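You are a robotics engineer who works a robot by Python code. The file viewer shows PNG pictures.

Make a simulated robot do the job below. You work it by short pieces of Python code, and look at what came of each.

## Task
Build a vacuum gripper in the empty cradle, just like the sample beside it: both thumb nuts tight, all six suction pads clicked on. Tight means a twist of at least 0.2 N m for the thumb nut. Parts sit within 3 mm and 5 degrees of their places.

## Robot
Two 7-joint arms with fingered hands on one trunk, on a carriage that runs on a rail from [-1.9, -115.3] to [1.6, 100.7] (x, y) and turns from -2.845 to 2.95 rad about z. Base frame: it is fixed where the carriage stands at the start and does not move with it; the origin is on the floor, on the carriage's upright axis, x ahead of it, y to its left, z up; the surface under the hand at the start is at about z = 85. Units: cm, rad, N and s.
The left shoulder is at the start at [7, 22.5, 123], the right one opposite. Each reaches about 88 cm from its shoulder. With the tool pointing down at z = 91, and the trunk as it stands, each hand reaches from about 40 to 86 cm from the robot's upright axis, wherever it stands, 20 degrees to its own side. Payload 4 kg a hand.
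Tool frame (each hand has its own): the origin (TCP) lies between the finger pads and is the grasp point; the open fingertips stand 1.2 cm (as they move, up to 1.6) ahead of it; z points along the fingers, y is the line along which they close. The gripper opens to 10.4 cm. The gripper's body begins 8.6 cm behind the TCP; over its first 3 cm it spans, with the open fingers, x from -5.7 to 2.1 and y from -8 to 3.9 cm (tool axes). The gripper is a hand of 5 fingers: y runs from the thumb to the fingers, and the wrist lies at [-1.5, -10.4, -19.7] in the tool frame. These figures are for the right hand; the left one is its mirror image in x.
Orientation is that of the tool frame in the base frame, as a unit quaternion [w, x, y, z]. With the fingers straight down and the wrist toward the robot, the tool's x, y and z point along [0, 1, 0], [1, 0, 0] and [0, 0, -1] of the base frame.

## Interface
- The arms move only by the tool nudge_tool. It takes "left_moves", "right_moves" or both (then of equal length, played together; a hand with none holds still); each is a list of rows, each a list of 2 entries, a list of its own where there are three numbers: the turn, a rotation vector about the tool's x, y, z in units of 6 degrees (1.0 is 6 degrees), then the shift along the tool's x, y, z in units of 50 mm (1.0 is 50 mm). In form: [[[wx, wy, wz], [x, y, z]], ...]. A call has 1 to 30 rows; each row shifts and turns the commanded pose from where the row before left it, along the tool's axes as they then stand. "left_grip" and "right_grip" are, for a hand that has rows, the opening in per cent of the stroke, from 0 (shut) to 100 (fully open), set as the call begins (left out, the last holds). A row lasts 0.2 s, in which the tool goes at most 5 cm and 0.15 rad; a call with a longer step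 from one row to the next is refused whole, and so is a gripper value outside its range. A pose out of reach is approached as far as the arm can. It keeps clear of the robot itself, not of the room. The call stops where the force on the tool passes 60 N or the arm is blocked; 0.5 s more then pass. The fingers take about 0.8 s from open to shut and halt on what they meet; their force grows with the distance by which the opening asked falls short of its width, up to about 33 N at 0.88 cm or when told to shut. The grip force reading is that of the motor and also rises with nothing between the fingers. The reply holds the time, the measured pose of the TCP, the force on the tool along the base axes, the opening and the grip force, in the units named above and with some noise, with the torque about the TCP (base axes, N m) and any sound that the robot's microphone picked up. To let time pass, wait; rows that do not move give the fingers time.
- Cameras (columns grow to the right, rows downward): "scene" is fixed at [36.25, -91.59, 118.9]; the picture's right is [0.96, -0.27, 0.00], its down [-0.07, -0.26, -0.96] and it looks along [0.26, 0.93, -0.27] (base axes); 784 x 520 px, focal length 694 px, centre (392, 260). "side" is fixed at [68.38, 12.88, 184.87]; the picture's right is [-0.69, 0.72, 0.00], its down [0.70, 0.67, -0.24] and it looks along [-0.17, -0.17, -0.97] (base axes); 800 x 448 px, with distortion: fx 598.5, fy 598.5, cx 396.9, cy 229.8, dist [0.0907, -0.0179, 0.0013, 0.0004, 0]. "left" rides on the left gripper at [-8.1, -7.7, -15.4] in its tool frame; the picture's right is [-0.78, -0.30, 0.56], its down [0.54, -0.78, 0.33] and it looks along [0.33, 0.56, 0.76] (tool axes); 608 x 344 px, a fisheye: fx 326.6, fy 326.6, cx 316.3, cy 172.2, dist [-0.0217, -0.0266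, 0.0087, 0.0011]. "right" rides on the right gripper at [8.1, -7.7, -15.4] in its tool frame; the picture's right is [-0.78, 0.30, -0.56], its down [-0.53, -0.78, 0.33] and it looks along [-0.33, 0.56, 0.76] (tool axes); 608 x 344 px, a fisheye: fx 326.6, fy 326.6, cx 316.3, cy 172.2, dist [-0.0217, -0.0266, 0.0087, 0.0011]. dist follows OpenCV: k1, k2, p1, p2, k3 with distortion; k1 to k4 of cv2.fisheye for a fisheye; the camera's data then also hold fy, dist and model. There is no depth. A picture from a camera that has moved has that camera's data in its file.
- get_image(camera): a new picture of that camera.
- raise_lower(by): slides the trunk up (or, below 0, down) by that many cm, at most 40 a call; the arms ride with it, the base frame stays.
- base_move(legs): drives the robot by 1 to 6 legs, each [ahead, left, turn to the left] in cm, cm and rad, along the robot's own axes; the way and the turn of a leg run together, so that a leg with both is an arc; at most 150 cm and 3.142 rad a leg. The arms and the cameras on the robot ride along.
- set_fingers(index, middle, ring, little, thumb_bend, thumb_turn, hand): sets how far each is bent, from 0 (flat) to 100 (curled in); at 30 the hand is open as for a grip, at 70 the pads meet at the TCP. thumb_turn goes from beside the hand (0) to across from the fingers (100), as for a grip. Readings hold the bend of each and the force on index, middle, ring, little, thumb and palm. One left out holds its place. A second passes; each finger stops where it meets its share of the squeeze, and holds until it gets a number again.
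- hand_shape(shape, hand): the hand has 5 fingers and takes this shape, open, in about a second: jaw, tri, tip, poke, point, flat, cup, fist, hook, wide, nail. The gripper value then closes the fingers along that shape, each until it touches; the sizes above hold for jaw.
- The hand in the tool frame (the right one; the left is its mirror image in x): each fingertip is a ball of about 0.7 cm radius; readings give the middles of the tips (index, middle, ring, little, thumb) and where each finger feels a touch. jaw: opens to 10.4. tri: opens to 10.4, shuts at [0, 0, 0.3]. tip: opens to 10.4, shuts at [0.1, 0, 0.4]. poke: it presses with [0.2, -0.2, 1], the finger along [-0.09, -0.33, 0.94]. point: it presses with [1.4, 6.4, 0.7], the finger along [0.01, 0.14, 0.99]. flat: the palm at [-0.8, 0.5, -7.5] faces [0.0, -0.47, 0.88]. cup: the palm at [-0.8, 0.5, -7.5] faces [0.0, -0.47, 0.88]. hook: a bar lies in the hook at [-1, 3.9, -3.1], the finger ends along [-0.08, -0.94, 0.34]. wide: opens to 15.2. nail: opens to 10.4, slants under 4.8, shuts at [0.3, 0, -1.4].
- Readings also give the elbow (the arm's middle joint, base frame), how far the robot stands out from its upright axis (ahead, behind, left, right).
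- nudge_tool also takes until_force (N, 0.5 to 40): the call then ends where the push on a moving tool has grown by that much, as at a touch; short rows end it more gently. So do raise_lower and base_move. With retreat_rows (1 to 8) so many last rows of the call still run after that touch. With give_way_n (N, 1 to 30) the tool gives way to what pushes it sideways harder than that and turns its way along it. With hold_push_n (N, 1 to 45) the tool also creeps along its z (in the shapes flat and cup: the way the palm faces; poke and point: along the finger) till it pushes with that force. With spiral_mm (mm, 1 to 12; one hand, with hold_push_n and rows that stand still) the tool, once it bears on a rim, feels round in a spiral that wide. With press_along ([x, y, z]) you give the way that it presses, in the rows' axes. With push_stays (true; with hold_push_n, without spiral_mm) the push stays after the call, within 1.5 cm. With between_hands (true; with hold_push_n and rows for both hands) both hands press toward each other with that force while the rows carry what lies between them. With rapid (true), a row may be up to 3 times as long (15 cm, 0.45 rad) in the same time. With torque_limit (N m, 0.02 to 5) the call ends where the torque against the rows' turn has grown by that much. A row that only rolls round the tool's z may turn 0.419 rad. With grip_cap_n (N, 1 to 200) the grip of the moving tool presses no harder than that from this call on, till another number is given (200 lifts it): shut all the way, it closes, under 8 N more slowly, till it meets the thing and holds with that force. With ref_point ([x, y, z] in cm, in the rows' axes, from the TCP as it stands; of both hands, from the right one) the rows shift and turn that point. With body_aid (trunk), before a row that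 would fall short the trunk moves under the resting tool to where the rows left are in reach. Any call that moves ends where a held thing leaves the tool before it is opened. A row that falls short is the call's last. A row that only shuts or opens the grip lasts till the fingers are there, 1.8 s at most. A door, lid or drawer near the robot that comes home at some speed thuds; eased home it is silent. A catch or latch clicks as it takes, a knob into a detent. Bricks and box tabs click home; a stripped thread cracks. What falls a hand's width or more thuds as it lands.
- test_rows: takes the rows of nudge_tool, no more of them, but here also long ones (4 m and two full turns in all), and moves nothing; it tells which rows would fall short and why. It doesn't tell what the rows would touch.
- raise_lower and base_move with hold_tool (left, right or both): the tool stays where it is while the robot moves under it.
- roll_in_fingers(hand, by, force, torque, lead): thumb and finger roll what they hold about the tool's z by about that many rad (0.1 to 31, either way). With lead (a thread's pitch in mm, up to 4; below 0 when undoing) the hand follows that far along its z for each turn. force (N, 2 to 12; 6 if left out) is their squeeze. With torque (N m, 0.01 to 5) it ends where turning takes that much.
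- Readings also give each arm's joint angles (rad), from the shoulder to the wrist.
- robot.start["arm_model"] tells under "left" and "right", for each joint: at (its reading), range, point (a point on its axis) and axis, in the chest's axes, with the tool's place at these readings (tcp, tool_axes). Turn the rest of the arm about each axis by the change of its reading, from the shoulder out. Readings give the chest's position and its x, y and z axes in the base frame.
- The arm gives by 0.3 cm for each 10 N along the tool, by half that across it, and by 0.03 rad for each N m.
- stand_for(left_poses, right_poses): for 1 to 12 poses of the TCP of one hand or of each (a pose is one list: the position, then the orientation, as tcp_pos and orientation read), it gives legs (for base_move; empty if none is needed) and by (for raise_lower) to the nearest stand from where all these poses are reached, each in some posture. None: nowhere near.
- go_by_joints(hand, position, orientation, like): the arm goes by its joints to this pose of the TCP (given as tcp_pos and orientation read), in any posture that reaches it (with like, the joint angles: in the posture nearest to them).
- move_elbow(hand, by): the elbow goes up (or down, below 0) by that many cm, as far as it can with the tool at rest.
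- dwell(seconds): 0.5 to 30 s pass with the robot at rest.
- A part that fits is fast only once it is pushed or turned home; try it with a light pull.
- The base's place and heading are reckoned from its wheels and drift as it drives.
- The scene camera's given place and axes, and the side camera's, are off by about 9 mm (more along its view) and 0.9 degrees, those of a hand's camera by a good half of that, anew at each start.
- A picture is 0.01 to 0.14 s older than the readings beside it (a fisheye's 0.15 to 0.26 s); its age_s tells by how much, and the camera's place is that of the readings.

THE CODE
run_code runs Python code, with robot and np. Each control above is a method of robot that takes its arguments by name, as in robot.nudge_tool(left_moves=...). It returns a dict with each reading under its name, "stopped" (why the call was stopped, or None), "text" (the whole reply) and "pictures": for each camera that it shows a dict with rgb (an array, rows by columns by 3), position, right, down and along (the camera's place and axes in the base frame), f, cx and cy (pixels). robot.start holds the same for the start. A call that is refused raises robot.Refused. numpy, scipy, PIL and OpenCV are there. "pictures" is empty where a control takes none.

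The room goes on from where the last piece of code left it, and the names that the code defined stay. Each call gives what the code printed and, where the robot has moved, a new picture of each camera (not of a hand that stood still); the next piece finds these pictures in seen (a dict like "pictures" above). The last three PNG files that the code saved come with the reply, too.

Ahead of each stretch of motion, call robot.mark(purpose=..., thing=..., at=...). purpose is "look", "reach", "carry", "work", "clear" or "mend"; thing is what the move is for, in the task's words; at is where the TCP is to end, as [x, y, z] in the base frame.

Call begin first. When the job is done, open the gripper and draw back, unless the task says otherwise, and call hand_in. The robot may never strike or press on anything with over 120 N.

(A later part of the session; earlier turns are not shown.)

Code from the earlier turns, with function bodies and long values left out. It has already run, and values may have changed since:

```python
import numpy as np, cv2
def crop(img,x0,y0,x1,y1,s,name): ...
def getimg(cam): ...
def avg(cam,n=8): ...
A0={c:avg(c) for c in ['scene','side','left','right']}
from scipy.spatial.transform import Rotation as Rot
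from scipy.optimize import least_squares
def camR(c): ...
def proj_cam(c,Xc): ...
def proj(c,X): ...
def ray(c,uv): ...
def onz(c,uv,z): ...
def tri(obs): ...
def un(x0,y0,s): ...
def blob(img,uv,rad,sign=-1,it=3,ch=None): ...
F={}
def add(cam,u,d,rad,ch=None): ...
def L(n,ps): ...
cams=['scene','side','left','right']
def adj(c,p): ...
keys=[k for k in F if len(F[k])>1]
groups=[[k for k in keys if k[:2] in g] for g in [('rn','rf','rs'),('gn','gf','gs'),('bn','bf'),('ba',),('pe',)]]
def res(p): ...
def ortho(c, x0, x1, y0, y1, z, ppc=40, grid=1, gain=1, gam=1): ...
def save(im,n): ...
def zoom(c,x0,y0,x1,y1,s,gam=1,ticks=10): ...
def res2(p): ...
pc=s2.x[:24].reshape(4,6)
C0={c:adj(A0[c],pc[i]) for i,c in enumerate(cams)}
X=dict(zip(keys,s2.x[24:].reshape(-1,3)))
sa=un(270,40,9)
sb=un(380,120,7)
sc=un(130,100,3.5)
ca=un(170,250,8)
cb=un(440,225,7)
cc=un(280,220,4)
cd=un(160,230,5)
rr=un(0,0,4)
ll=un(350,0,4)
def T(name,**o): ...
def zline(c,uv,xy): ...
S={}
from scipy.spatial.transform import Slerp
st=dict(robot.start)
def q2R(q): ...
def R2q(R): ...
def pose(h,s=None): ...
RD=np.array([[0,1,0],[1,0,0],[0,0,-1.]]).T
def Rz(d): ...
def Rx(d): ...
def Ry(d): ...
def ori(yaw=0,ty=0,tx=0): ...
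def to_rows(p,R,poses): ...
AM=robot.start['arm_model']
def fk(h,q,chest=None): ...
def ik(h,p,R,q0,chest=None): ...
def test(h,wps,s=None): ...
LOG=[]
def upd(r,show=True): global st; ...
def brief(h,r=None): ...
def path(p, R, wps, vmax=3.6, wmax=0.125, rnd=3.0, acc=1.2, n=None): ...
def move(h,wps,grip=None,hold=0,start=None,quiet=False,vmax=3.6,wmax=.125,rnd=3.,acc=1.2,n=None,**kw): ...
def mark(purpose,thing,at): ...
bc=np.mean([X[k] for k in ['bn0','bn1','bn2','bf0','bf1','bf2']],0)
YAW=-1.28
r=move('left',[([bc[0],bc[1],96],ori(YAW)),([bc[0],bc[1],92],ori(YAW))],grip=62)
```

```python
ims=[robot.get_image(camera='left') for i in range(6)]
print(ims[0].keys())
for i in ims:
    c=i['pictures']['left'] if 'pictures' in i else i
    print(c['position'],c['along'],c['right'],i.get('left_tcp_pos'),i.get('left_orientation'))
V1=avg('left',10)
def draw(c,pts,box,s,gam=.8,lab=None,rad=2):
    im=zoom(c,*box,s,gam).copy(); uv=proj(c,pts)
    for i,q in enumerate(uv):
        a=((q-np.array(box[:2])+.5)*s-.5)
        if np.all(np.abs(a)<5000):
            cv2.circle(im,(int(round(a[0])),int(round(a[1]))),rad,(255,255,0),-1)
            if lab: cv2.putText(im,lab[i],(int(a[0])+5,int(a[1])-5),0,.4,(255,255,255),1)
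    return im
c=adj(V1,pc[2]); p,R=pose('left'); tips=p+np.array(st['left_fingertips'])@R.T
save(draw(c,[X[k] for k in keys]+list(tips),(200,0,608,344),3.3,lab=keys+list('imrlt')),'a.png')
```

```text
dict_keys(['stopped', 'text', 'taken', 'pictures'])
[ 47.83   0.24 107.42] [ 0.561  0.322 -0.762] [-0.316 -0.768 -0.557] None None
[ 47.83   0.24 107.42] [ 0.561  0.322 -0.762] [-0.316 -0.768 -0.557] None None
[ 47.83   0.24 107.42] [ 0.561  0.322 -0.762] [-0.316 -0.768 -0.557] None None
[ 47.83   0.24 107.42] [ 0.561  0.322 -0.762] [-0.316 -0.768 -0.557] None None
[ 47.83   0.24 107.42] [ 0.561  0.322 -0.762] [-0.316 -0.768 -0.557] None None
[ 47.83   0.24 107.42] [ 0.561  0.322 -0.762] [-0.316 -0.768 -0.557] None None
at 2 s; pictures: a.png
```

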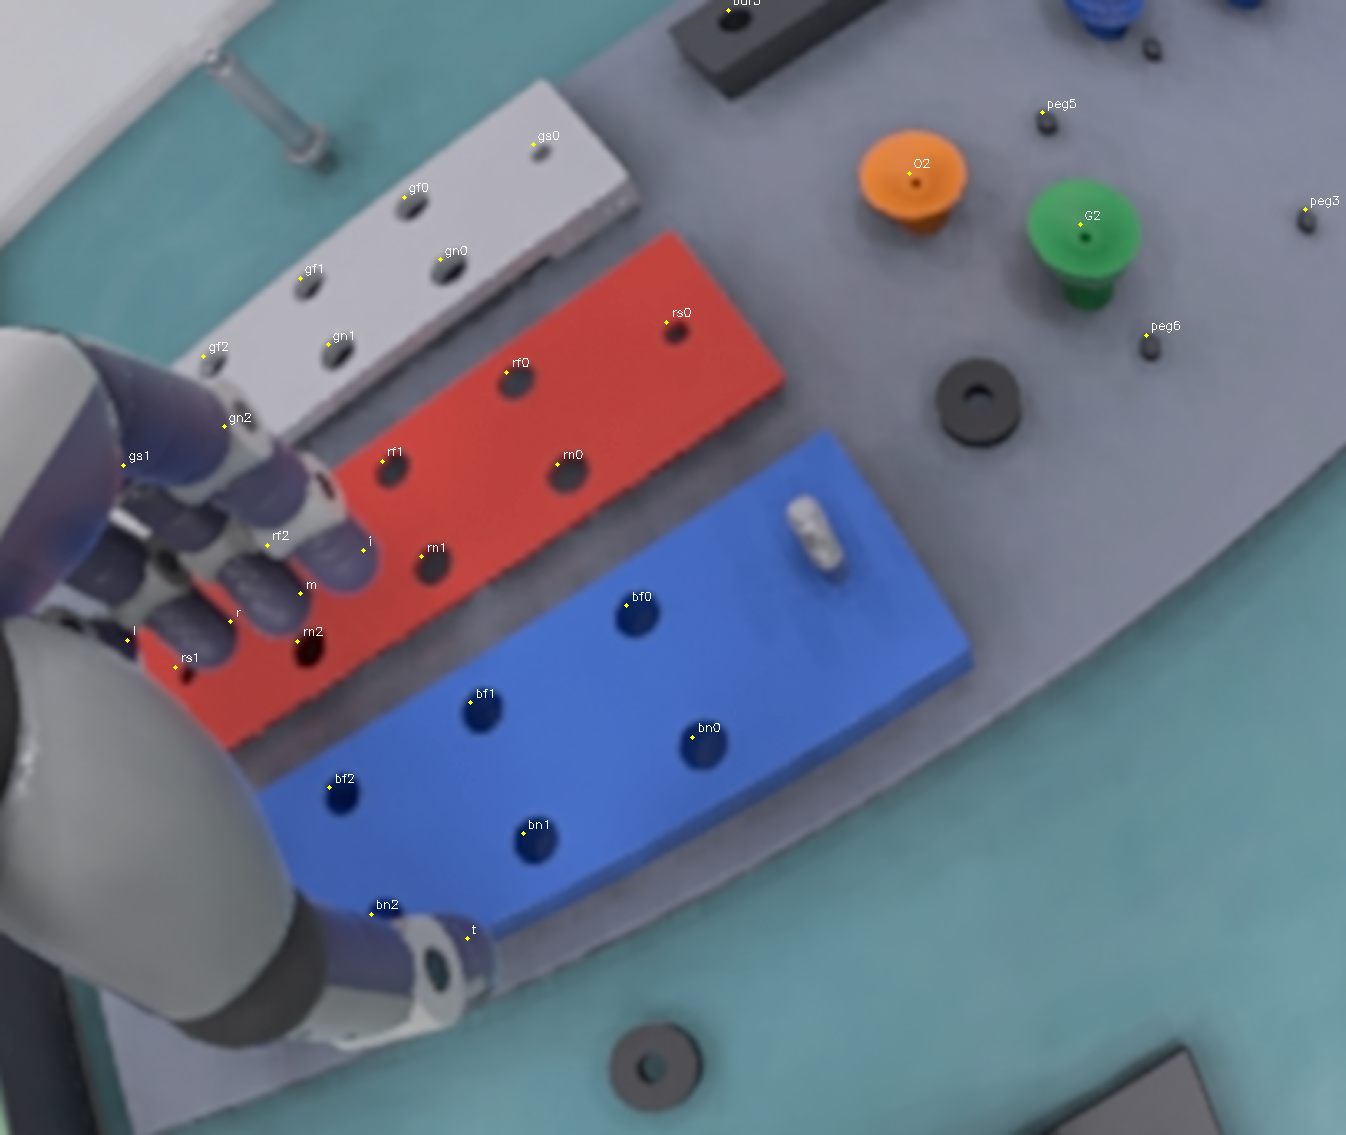

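```python
for h,s_,c in [('left',robot.start,A0['left']),('left',st,V1),('right',robot.start,A0['right'])]:
    p,R=pose(h,s_); print(R.T@(c['position']-p), (R.T@camR(c)).T.ravel())
print(ims[0]['taken'],ims[0]['text'])
save(zoom(V1,230,130,370,330,7,.6),'a.png')
Sc1=avg('scene',8); Sd1=avg('side',8)
save(zoom(Sc1,280,190,390,290,11,.7),'b.png')
save(zoom(A0['right'],230,110,400,344,6,.6),'c.png')
```

```text
[ -7.989  -7.721 -15.47 ] [-0.776 -0.297  0.557  0.536 -0.777  0.332  0.334  0.556  0.762]
[ -7.96   -7.855 -15.328] [-0.777 -0.294  0.557  0.534 -0.777  0.333  0.335  0.556  0.761]
[  8.27   -7.903 -15.177] [-0.775  0.296 -0.558 -0.536 -0.775  0.334 -0.334  0.558  0.76 ]
 taken
at 2 s; pictures: a.png, b.png, c.png
```

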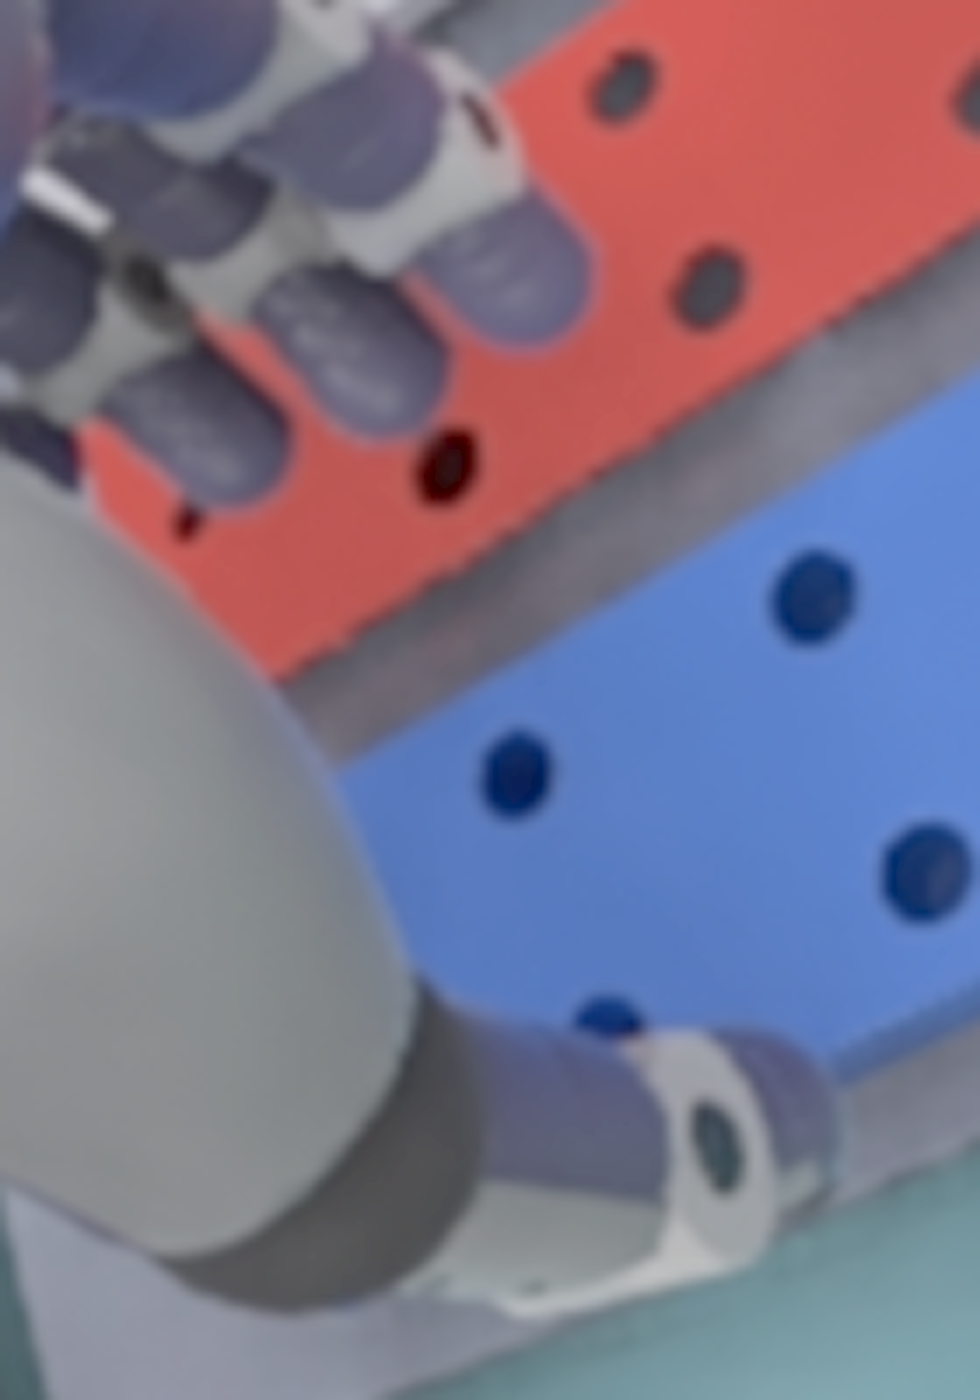

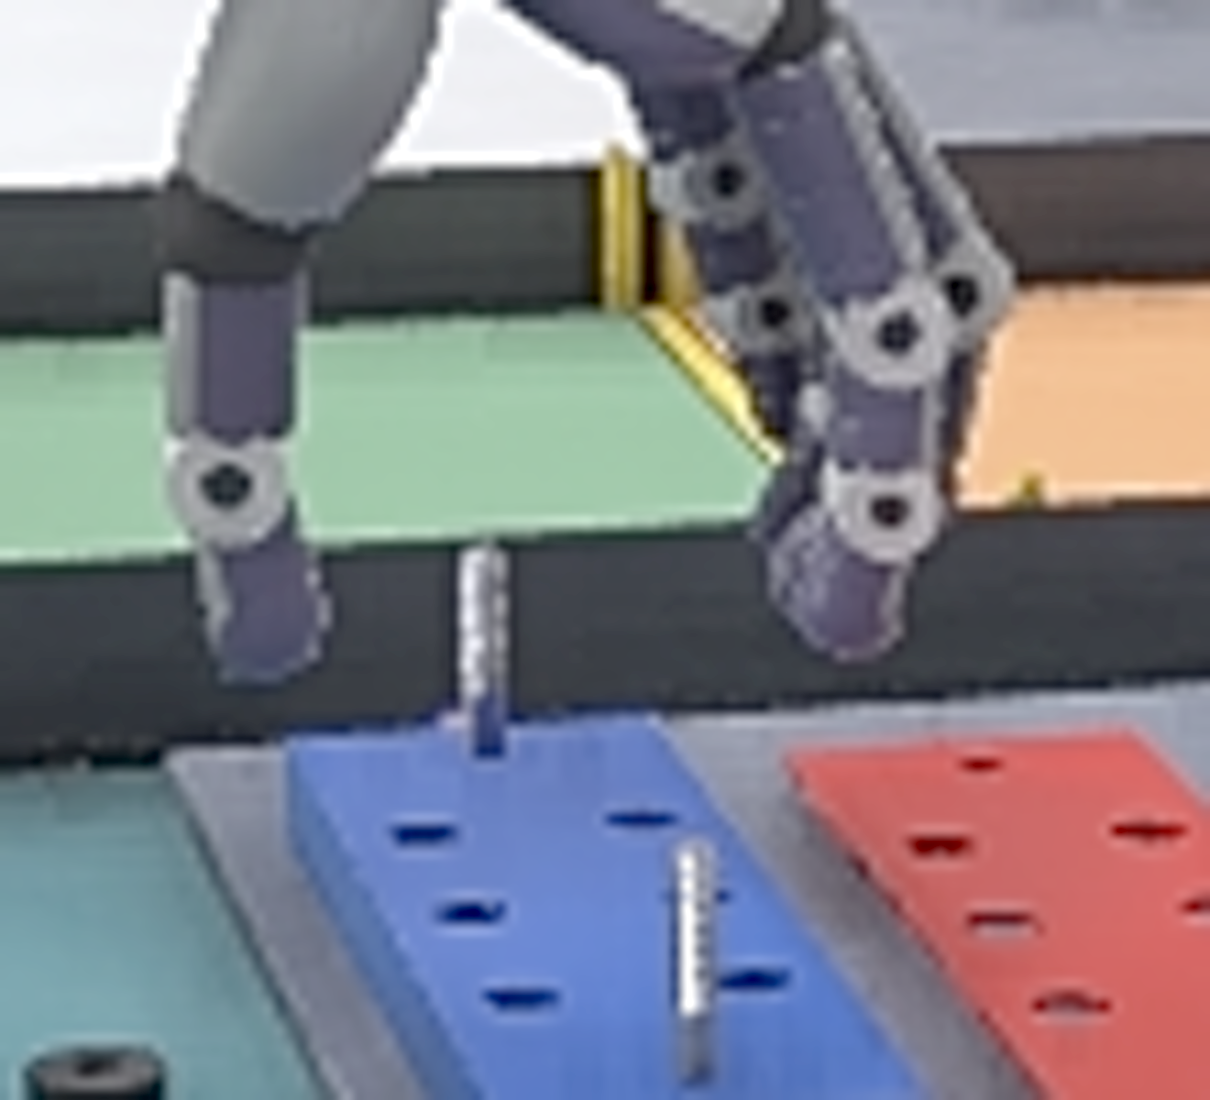

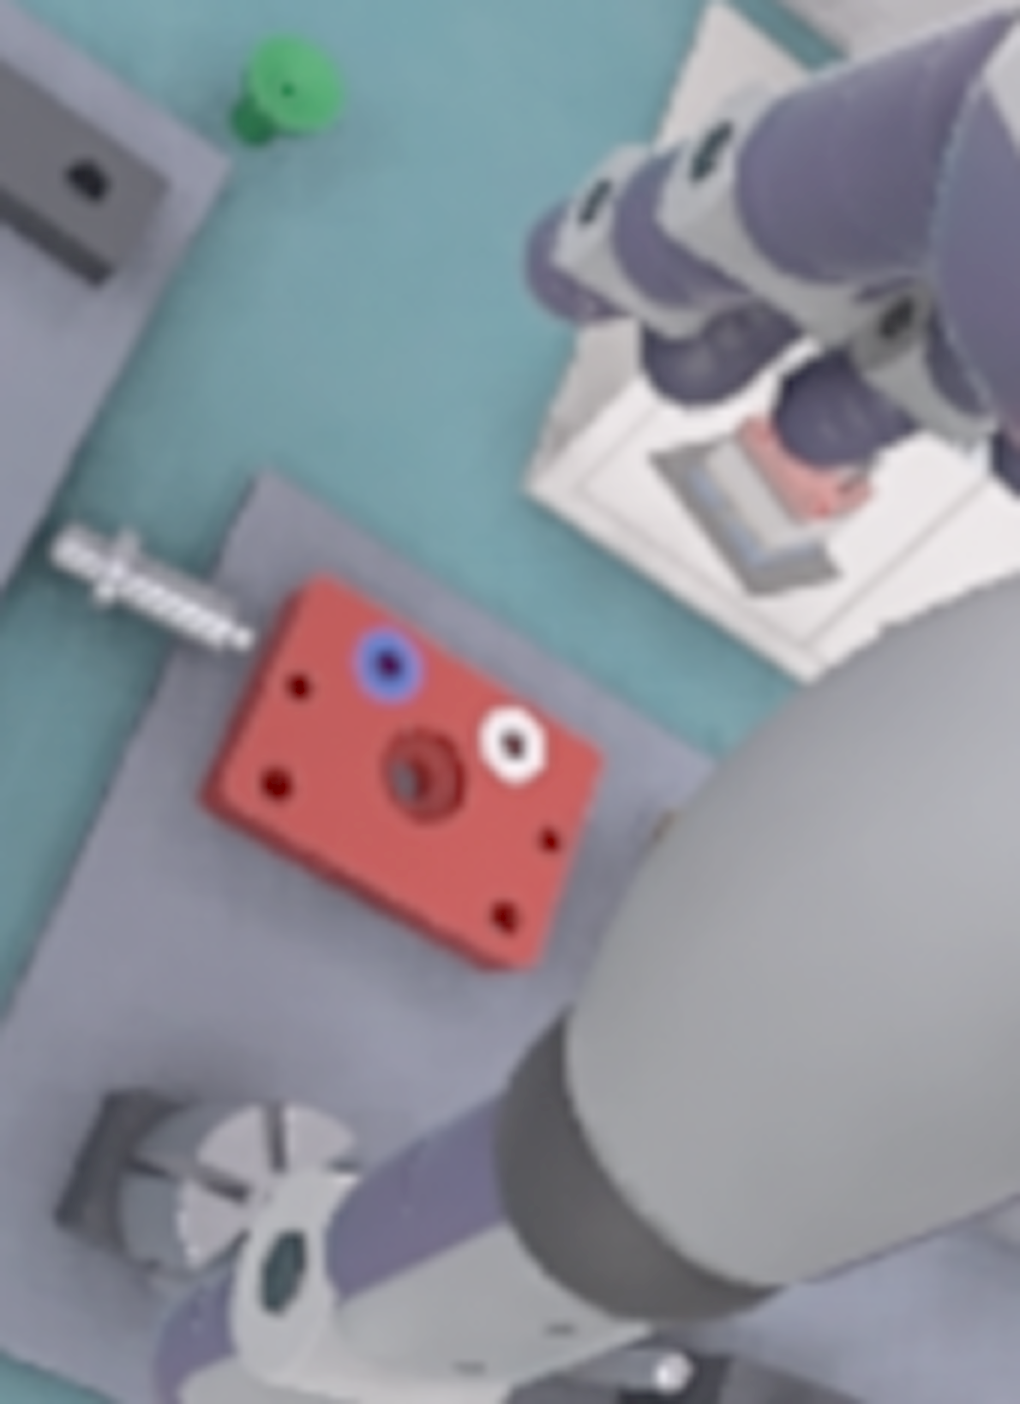

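```python
MOUNT={'left':[],'right':[]}
def addmount(h,s_,c):
    p,R=pose(h,s_); MOUNT[h].append((R.T@(c['position']-p),R.T@camR(c)))
addmount('left',robot.start,A0['left']);addmount('left',st,V1);addmount('right',robot.start,A0['right']);addmount('right',st,getimg('right'))
def mount(h): return np.mean([m[0] for m in MOUNT[h]],0),Rot.from_matrix([m[1] for m in MOUNT[h]]).mean().as_matrix()
def tcp_from_cam(h,c):
    t,M=mount(h); R=camR(c)@M.T; return c['position']-R@t,R
VIEWS=[(c,A0[c],{k:F[k][c] for k in keys if c in F[k]}) for c in cams]
TIPS=[]  # (camera name, camera dict, hand, hand camera dict, tip in tool, uv, sigma)
LM={k:X[k].copy() for k in keys}
PC={c:pc[i].copy() for i,c in enumerate(cams)}
def cal(n,c): return adj(c,PC[n])
def BA(verbose=True):
    global LM,PC
    ks=[k for k in LM if sum(k in v[2] for v in VIEWS)>1]; idx={k:i for i,k in enumerate(ks)}
    hv=[i for i,v in enumerate(VIEWS) if v[0] in('left','right')]
    gs=[[idx[k] for k in g if k in idx] for g in groups]
    vi=[([idx[k] for k in v[2] if k in idx],np.array([v[2][k] for k in v[2] if k in idx])) for v in VIEWS]
    tw=[]
    for n,c,h,hc,tip,uv,sg in TIPS:
        p,R=tcp_from_cam(h,hc); tw.append(p+R@np.array(tip))
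    n0=24+6*len(hv)
    def f(x,parts=False):
        P={c:x[6*i:6*i+6] for i,c in enumerate(cams)}; Xs=x[n0:].reshape(-1,3); r=[]
        for i,v in enumerate(VIEWS):
            pp=P[v[0]]+(x[24+6*hv.index(i):30+6*hv.index(i)] if i in hv else 0)
            r.append(((proj(adj(v[1],pp),Xs[vi[i][0]])-vi[i][1])/.25).ravel())
        r.append(np.concatenate([(proj(adj(t[1],P[t[0]]),w)[0]-t[5])/t[6] for t,w in zip(TIPS,tw)]) if TIPS else np.zeros(0))
        if parts: return r
        for i,c in enumerate(cams):
            s=1 if i<2 else .55
            r+=[P[c][:3]/(np.array([.45,.45,.7])*s),P[c][3:]/(np.radians(.55)*s)]
        r.append((x[24:n0].reshape(-1,6)/np.array([.015,.015,.015,.0005,.0005,.0005])).ravel())
        for g in gs:
            if len(g)>1: z=Xs[g,2]; r.append((z-z.mean())/.02)
        r.append(np.array([(np.linalg.norm(Xs[idx[a]]-Xs[idx[b]])-16)/.02 for a,b in [('rs0','rs1'),('gs0','gs1')]]))
        return np.concatenate(r)
    x0=np.r_[np.concatenate([PC[c] for c in cams]),np.zeros(6*len(hv)),np.array([LM[k] for k in ks]).ravel()]
    s=least_squares(f,x0,loss='soft_l1',x_scale='jac',max_nfev=40)
    PC={c:s.x[6*i:6*i+6] for i,c in enumerate(cams)}
    old=np.array([LM[k] for k in ks]); new=s.x[n0:].reshape(-1,3)
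    for k,v in zip(ks,new): LM[k]=v
    if verbose:
        rp=f(s.x,True); print('rms px',[round(float(np.sqrt(np.mean(a**2))*.25),2) for a in rp[:-1]],'tips(sig)',np.round(rp[-1],1))
        for c in cams: print(c,PC[c][:3],np.degrees(PC[c][3:]))
        print('view corr',np.abs(s.x[24:n0].reshape(-1,6)).max(0)); print('shift',(new-old).mean(0),'spread',(new-old).std(0))
def track(n,c,names,rads=None,off=(0,0),ch=None):
    cc_=cal(n,c); o={}
    for k in names:
        uv=proj(cc_,LM[k])[0]+off; d=np.linalg.norm(LM[k]-cc_['position']); ppc=c['f']/d
        rad={'rs':.45,'gs':.45,'pe':.5}.get(k[:2],.75 if k[:2] in('rn','rf','bn','bf','gn','gf','ba') else .25)*ppc
        if not(rad<uv[0]<c['rgb'].shape[1]-rad and rad<uv[1]<c['rgb'].shape[0]-rad): continue
        o[k]=blob(c['rgb'],uv,max(rad,2),ch=0 if k[0]=='r' else (2 if k[:2] in('bn','bf') else None),it=4)
    return o
o=track('left',V1,['rs0','rf0','rf1','rn0','rn1','rn2','bf0','bf1','bf2','bn0','bn1','O2','G2','peg5','peg6','peg3','bar5'],off=(2.3,2.8))
VIEWS.append(('left',V1,o))
z=un(230,130,7); tp=st['left_fingertips']
for i,q in [(0,(520,273)),(1,(377,368)),(2,(224,440)),(4,(745,1122))]: TIPS.append(('left',V1,'left',V1,tp[i],z(*q),1.0))
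z=un(280,190,11)
for i,q in [(0,(848,605)),(4,(270,622))]: TIPS.append(('scene',Sc1,'left',V1,tp[i],z(*q),.6))
z=un(230,110,6); tp=robot.start['right_fingertips']
for i,q in [(0,(586,262)),(1,(698,347)),(2,(832,410))]: TIPS.append(('right',A0['right'],'right',A0['right'],tp[i],z(*q),1.0))
BA()
for k in ['bn0','bf2','rs0','gs1','peg0','bar0']: print(k,LM[k])
```

```text
rms px [0.12, 0.09, 0.12, 0.11, 0.45] tips(sig) [ 1.   1.9  2.6  1.3  3.4 -0.5 -0.1 -0.9 -1.  -0.9  0.4 -0.9 -0.5 -1.1  0.9 -0.9  0.1 -0.2]
scene [-0.018  0.683 -0.92 ] [-0.431  0.669 -0.049]
side [-0.397  0.505  0.811] [ 0.075  0.788 -0.26 ]
left [ 0.181  0.031 -0.068] [-0.637  0.465 -0.076]
right [ 0.74  -0.095  0.842] [-0.048 -0.196 -0.353]
view corr [0.121 0.026 0.013 0.001 0.    0.001]
shift [-0.002 -0.253 -0.464] spread [0.05  0.027 0.045]
bn0 [54.234  3.746 87.386]
bf2 [57.589 11.71  87.379]
rs0 [63.343 -0.37  86.658]
gs1 [71.277 15.498 87.019]
peg0 [ 55.871 -27.2    85.905]
bar0 [ 70.434 -29.462  87.021]
at 2 s; pictures: none, as the robot has not moved
```

```python
def pnp(n,c,o,pts=None):
    pts=pts or LM; ks=list(o); Xs=np.array([pts[k] for k in ks]); uv=np.array([o[k] for k in ks])
    s=least_squares(lambda p:np.r_[((proj(adj(c,p),Xs)-uv)/.25).ravel(),(p-PC[n])/np.array([.3,.3,.3,.01,.01,.01])],PC[n],loss='soft_l1')
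    return s.x,dict(zip(ks,proj(adj(c,s.x),Xs)-uv))
x,rs=pnp('left',V1,o); print(x[:3]-PC['left'][:3],np.degrees(x[3:]-PC['left'][3:])); print({k:np.round(v,1).tolist() for k,v in rs.items()})
x,rs=pnp('left',A0['left'],VIEWS[2][2]); print(x[:3]-PC['left'][:3],np.degrees(x[3:]-PC['left'][3:]))
print(V1['age_s'], np.abs(V1['rgb'].astype(int)-r['pictures']['left']['rgb']).mean(), r['pictures']['left']['position'],V1['position'])
c=cal('left',V1); p,R=tcp_from_cam('left',V1); print(p); tips=p+np.array(st['left_fingertips'])@R.T
save(draw(c,[LM[k] for k in keys]+list(tips),(200,0,608,344),3.3,lab=keys+list('imrlt')),'a.png')
```

```text
[-0.106  0.063 -0.019] [ 0.238 -0.068 -0.126]
{'rs0': [-0.1, -0.0], 'rf0': [-0.1, -0.1], 'rf1': [-0.1, -0.1], 'rn0': [-0.1, 0.0], 'rn1': [-0.0, 0.0], 'rn2': [1.3, 2.2], 'bf0': [0.0, -0.0], 'bf1': [0.0, -0.1], 'bf2': [-0.1, -0.0], 'bn0': [0.0, -0.0], 'bn1': [-0.0, -0.0], 'O2': [0.1, 0.2], 'G2': [-0.0, 0.0], 'peg5': [0.0, -0.1], 'peg6': [-0.1, 0.0], 'peg3': [0.1, -0.0]}
[0.049 0.164 0.131] [ 0.14   0.061 -0.079]
Traceback (most recent call last):
  File "code13", line 8, in <module>
    print(V1['age_s'], np.abs(V1['rgb'].astype(int)-r['pictures']['left']['rgb']).mean(), r['pictures']['left']['position'],V1['position'])
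                                                    ~~~~~~~~~~~~~^^^^^^^^
KeyError: 'left'
at 2 s; pictures: none, as the robot has not moved
```

```python
for h in MOUNT:
    for t,M in MOUNT[h]: print(h,t,np.degrees(Rot.from_matrix(MOUNT[h][0][1].T@M).as_rotvec()))
print(robot.start['pictures']['right']['position'],getimg('right')['position'],robot.start['pictures']['left']['position'],A0['left']['position'])
print(seen.keys(), seen['left']['position'],seen['left']['age_s'],V1['position'],V1['age_s'])
for s_ in [robot.start,st]:
    for h in ['left','right']:
        p,R,_=fk(h,s_[h+'_joint angles'],s_['chest position']); p2,R2=pose(h,s_); print(h,p-p2,np.degrees(Rot.from_matrix(R@R2.T).as_rotvec()))
```

```text
left [ -7.989  -7.721 -15.47 ] [0. 0. 0.]
left [ -7.96   -7.855 -15.328] [-0.006 -0.107 -0.146]
right [  8.27   -7.903 -15.177] [0. 0. 0.]
right [  8.26   -7.913 -15.177] [ 0.004 -0.007  0.003]
[ 45.57 -24.3  123.7 ] [ 45.57 -24.32 123.69] [ 49.77  16.63 123.94] [ 49.77  16.63 123.94]
dict_keys(['scene', 'right', 'left', 'side']) [ 47.83   0.24 107.42] 0.228 [ 47.83   0.24 107.42] 0.228
left [-0.037  0.064  0.068] [-0.044  0.053 -0.111]
right [-0.042  0.055  0.025] [-0.06  -0.083  0.069]
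left [ 0.007  0.074 -0.003] [ 0.001 -0.114 -0.005]
right [-0.052  0.045  0.035] [-0.06  -0.083  0.069]
at 2 s; pictures: none, as the robot has not moved
```

```python
M0={h:mount(h) for h in MOUNT}
def handcam(h,c,p,R,pm=None):
    t,M=M0[h]; d=dict(c); d['position']=p+R@t; d['right'],d['down'],d['along']=(R@M).T
    return adj(d,PC[h] if pm is None else pm)
def ptrue(p,R,e): return p+e[:3],Rot.from_rotvec(e[3:]).as_matrix()@R
o.pop('rn2',None)
FV={'scene':VIEWS[0][2],'side':VIEWS[1][2]}
HV=[dict(h='left',c=A0['left'],T=pose('left',robot.start),o=VIEWS[2][2],e=np.zeros(6),tips=[]),
    dict(h='right',c=A0['right'],T=pose('right',robot.start),o=VIEWS[3][2],e=np.zeros(6),tips=[(t[0],t[4],t[5],t[6]) for t in TIPS if t[2]=='right']),
    dict(h='left',c=V1,T=pose('left'),o=o,e=np.zeros(6),tips=[(t[0],t[4],t[5],t[6]) for t in TIPS if t[2]=='left'])]
ES=np.array([.07,.07,.07,.002,.002,.002])
from scipy.sparse import lil_matrix
def BA(verbose=True):
    global PC
    allo=list(FV.values())+[v['o'] for v in HV]
    ks=[k for k in LM if sum(k in q for q in allo)>1]; idx={k:i for i,k in enumerate(ks)}
    gs=[[idx[k] for k in g if k in idx] for g in groups]
    vi=[([idx[k] for k in q if k in idx],np.array([q[k] for k in q if k in idx]).reshape(-1,2)) for q in allo]
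    n0=24+6*len(HV)
    def f(x,parts=False):
        P={c:x[6*i:6*i+6] for i,c in enumerate(cams)}; Xs=x[n0:].reshape(-1,3); r=[]; rt=[]
        FC={c:adj(A0[c],P[c]) for c in FV}
        for i,c in enumerate(FV): r.append(((proj(FC[c],Xs[vi[i][0]])-vi[i][1])/.2).ravel())
        for i,v in enumerate(HV):
            p,R=ptrue(*v['T'],x[24+6*i:30+6*i]); c=handcam(v['h'],v['c'],p,R,P[v['h']])
            if len(vi[i+2][0]): r.append(((proj(c,Xs[vi[i+2][0]])-vi[i+2][1])/.2).ravel())
            for n,tip,uv,sg in v['tips']: rt.append((proj(FC.get(n,c),p+R@np.array(tip))[0]-uv)/sg)
        r.append(np.concatenate(rt))
        if parts: return r
        for i,c in enumerate(cams):
            s=1 if i<2 else .55
            r+=[P[c][:3]/(np.array([.45,.45,.7])*s),P[c][3:]/(np.radians(.55)*s)]
        r.append((x[24:n0].reshape(-1,6)/ES).ravel())
        for g in gs:
            if len(g)>1: z=Xs[g,2]; r.append((z-z.mean())/.015)
        r.append(np.array([(np.linalg.norm(Xs[idx[a]]-Xs[idx[b]])-16)/.01 for a,b in [('rs0','rs1'),('gs0','gs1')]]))
        return np.concatenate(r)
    x0=np.r_[np.concatenate([PC[c] for c in cams]),np.concatenate([v['e'] for v in HV]),np.array([LM[k] for k in ks]).ravel()]
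    s=least_squares(f,x0,loss='soft_l1',f_scale=1.5,x_scale='jac',max_nfev=25)
    PC={c:s.x[6*i:6*i+6] for i,c in enumerate(cams)}
    for i,v in enumerate(HV): v['e']=s.x[24+6*i:30+6*i]
    old=np.array([LM[k] for k in ks]); new=s.x[n0:].reshape(-1,3)
    for k,v in zip(ks,new): LM[k]=v
    for c in FV: C0[c]=adj(A0[c],PC[c])
    if verbose:
        rp=f(s.x,True); print('rms px',[round(float(np.sqrt(np.mean(a**2))*.2),2) for a in rp[:-1]],'tips(sig)',np.round(rp[-1],1))
        for c in cams: print(c,PC[c][:3],np.degrees(PC[c][3:]))
        for v in HV: print(v['h'],v['T'][0],'e',v['e'][:3],np.degrees(v['e'][3:]))
        print('shift',(new-old).mean(0),'spread',(new-old).std(0))
BA()
for k in ['bn0','bf2','rs0','gs1','peg0','bar0']: print(k,LM[k])
def hc(v): return handcam(v['h'],v['c'],*ptrue(*v['T'],v['e']))
v=HV[-1]; p,R=ptrue(*v['T'],v['e']); tips=p+np.array(st['left_fingertips'])@R.T
save(draw(hc(v),[LM[k] for k in keys]+list(tips),(200,0,608,344),3.3,lab=keys+list('imrlt')),'a.png')
```

```text
rms px [0.11, 0.07, 0.07, 0.09, 0.05] tips(sig) [-0.6 -0.5  0.7 -0.4 -0.3  0.1  0.8  1.8  2.3  1.1  3.1 -0.7 -0.6 -1.2 -0.6 -2.1  0.9 -2.1]
scene [-0.092  0.506 -0.957] [-0.454  0.726 -0.107]
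side [-0.384  0.624  0.719] [ 0.168  0.756 -0.215]
left [ 0.189  0.218 -0.075] [-0.153  0.48  -0.252]
right [ 0.692 -0.068  0.719] [ 0.103 -0.058 -0.228]
left [ 57.48  24.63 108.47] e [-0.01   0.006 -0.081] [ 0.005  0.062 -0.018]
right [ 53.44 -32.56 108.5 ] e [-0.022 -0.096 -0.008] [0.012 0.023 0.02 ]
left [55.82  8.02 92.07] e [0.024 0.102 0.159] [-0.039 -0.097  0.06 ]
shift [ 0.015 -0.043  0.152] spread [0.012 0.012 0.021]
bn0 [54.26   3.731 87.516]
bf2 [57.619 11.666 87.512]
rs0 [63.377 -0.415 86.809]
gs1 [71.289 15.436 87.175]
peg0 [ 55.873 -27.228  86.074]
bar0 [ 70.431 -29.498  87.199]
at 2 s; pictures: a.png
```

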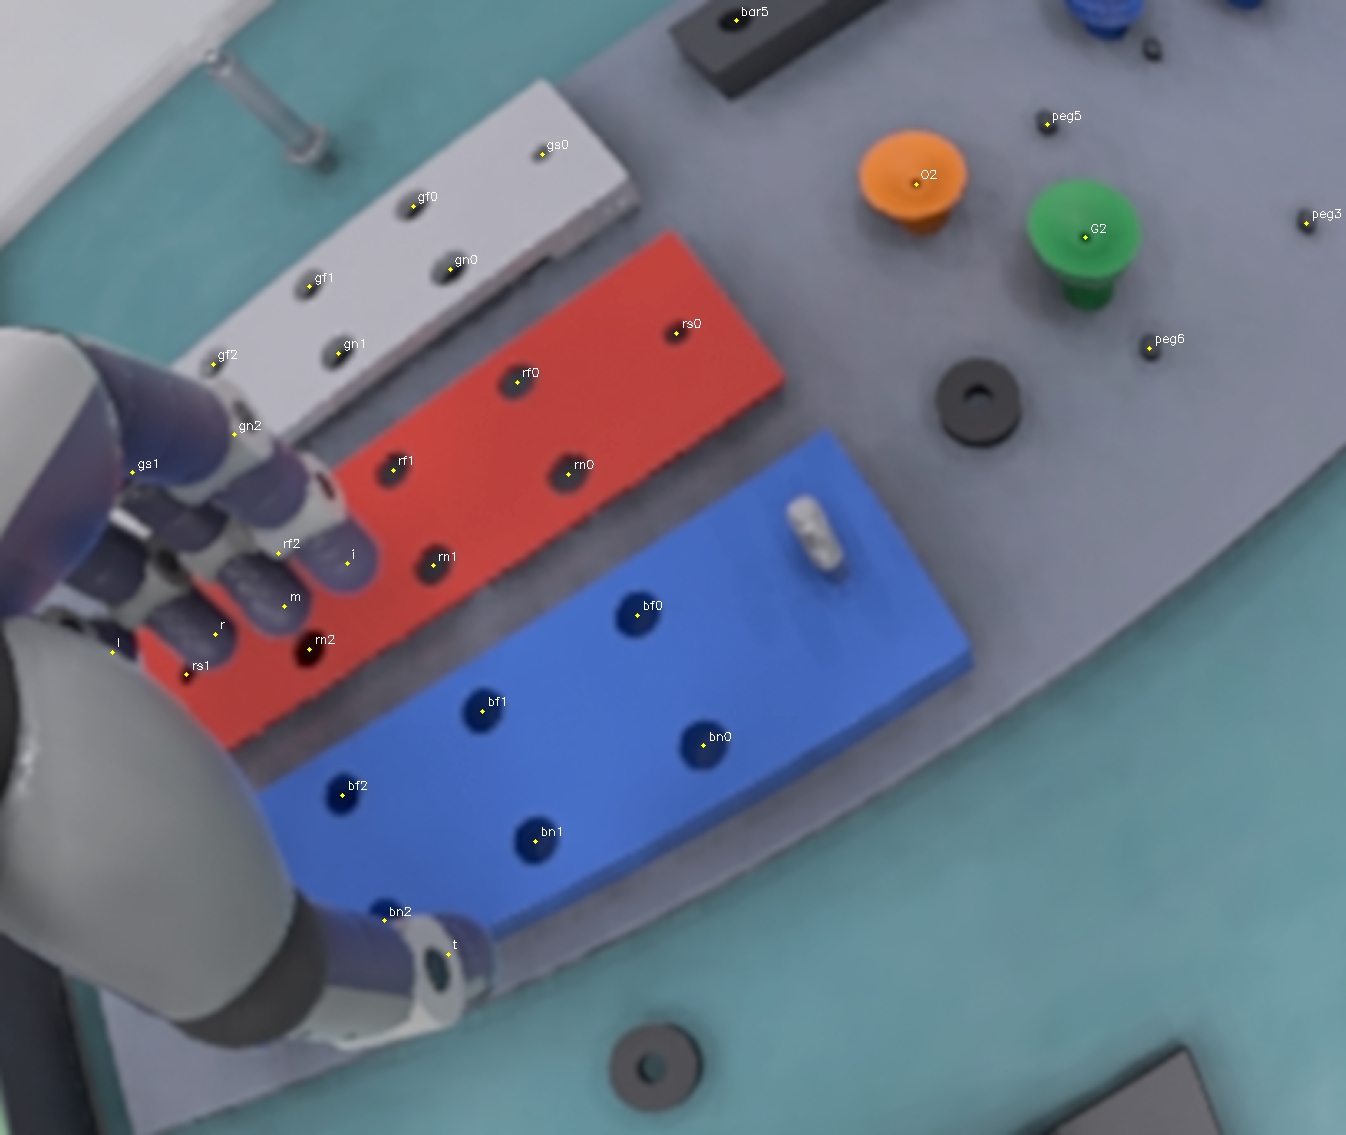

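```python
r=upd(robot.dwell(seconds=0.5)); brief('left')
V2=avg('left',10); print(V2['position'],V1['position'],V2['age_s'])
o2=track('left',V2,list(o)); print(np.array([o2[k]-o[k] for k in o]).mean(0))
p,R=pose('left'); print(R.T@(V2['position']-p))
```

```text
left t 2.9 stop: None pos [55.81  8.03 92.1 ] rot(vs down,deg) [ 0.081  0.243 -1.459] F [0.1, 0.0, 0.8] T [-0.01, -0.01, 0.01] w 6.49 gf 0.1
   tips [[-0.6, 3.83, 0.36], [1.1, 3.94, 0.49], [2.6, 4.01, 0.01], [4.37, 4.2, -1.23], [0.05, -3.99, 0.3]] ff [0.0, 0.1, 0.1, 0.0, 0.0, 0.0] q [0.688, 0.384, -0.819, 1.888, 0.302, -1.62, 0.845] chest z 123.04
[ 47.82   0.25 107.45] [ 47.83   0.24 107.42] 0.203
[-2.292 -1.666]
[ -7.96   -7.855 -15.328]
at 3 s; pictures: scene, side
```

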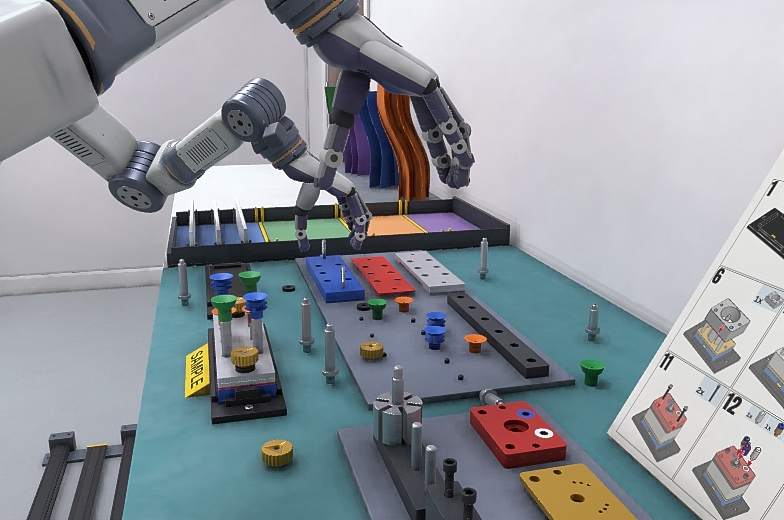

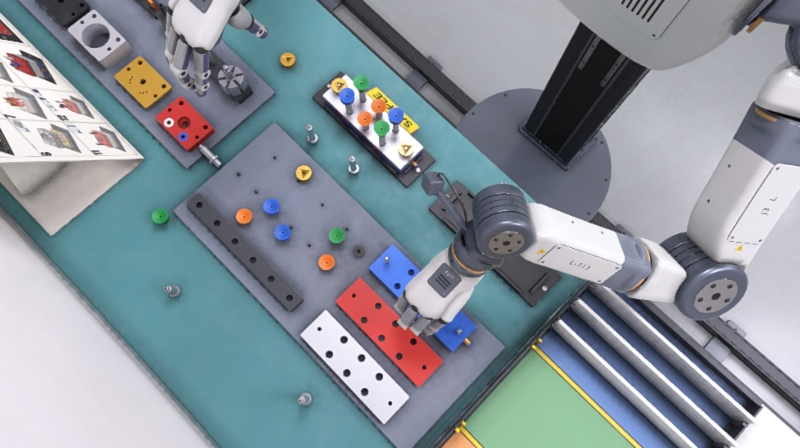

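```python
o2=track('left',V2,list(o),off=(0,0))
c=hc(HV[-1]); o2={k:blob(V2['rgb'],o[k]+[-2.3,-1.7],max(2,{'rs':.45,'pe':.5}.get(k[:2],.75 if k[:2] in('rn','rf','bn','bf','ba') else .25)*326/np.linalg.norm(LM[k]-c['position'])),ch=0 if k[0]=='r' else (2 if k[:2] in('bn','bf') else None),it=4) for k in o}
HV[-1].update(c=V2,T=pose('left'),o=o2)
Sc2=avg('scene',8)
d=cv2.phaseCorrelate(Sc1['rgb'][200:255,290:375].mean(2),Sc2['rgb'][200:255,290:375].mean(2)); print(d)
d=cv2.phaseCorrelate(V1['rgb'][120:200,230:290].mean(2),V2['rgb'][120:200,230:290].mean(2)); print(d)
BA()
for k in ['bn0','bf2','rs0','gs1','peg0','bar0']: print(k,LM[k])
v=HV[-1]; p,R=ptrue(*v['T'],v['e']); tips=p+np.array(st['left_fingertips'])@R.T
def drawballs(c,pts,rad,box,s,gam=.7,im=None):
    im=zoom(c,*box,s,gam).copy() if im is None else im
    for P_ in pts:
        d=P_-c['position']; d/=np.linalg.norm(d); a=np.cross(d,[0,0,1.]); a/=np.linalg.norm(a); b=np.cross(d,a); t=np.linspace(0,2*np.pi,25)
        for q in proj(c,P_+rad*(np.outer(np.cos(t),a)+np.outer(np.sin(t),b))):
            a_=((q-np.array(box[:2])+.5)*s-.5); cv2.circle(im,(int(round(a_[0])),int(round(a_[1]))),1,(255,255,0),-1)
    return im
save(drawballs(hc(v),tips,.7,(230,130,370,330),6),'a.png')
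save(drawballs(cal('scene',Sc2),tips,.7,(280,190,390,290),11),'b.png')
save(ortho(cal('side',avg('side',8)),35,46,-3,24,85.8,50,gam=.6),'c.png')
```

```text
((-0.091291614073576, -0.059664273171453175), 0.9987026182066635)
((-0.1508131696948638, -0.13161183586075964), 0.912967813535653)
rms px [0.11, 0.07, 0.07, 0.09, 0.05] tips(sig) [-0.6 -0.4  0.8 -0.3 -0.2  0.1  0.1  0.9  1.4  0.5  2.  -1.3 -1.  -0.8 -1.3 -0.3  0.1 -0.4]
scene [-0.147  0.51  -0.896] [-0.446  0.78  -0.099]
side [-0.299  0.759  0.701] [ 0.194  0.716 -0.141]
left [0.202 0.3   0.144] [-0.074  0.558 -0.24 ]
right [ 0.679 -0.084  0.713] [ 0.083 -0.039 -0.175]
left [ 57.48  24.63 108.47] e [0.002 0.03  0.035] [-0.023  0.005 -0.021]
right [ 53.44 -32.56 108.5 ] e [-0.01  -0.057 -0.009] [0.012 0.023 0.019]
left [55.81  8.03 92.1 ] e [ 0.001  0.028 -0.008] [-0.018 -0.029  0.062]
shift [ 0.052  0.058 -0.011] spread [0.018 0.012 0.008]
bn0 [54.331  3.813 87.507]
bf2 [57.693 11.741 87.505]
rs0 [63.441 -0.358 86.801]
gs1 [71.359 15.485 87.166]
peg0 [ 55.899 -27.173  86.063]
bar0 [ 70.459 -29.459  87.192]
at 3 s; pictures: a.png, b.png, c.png
```

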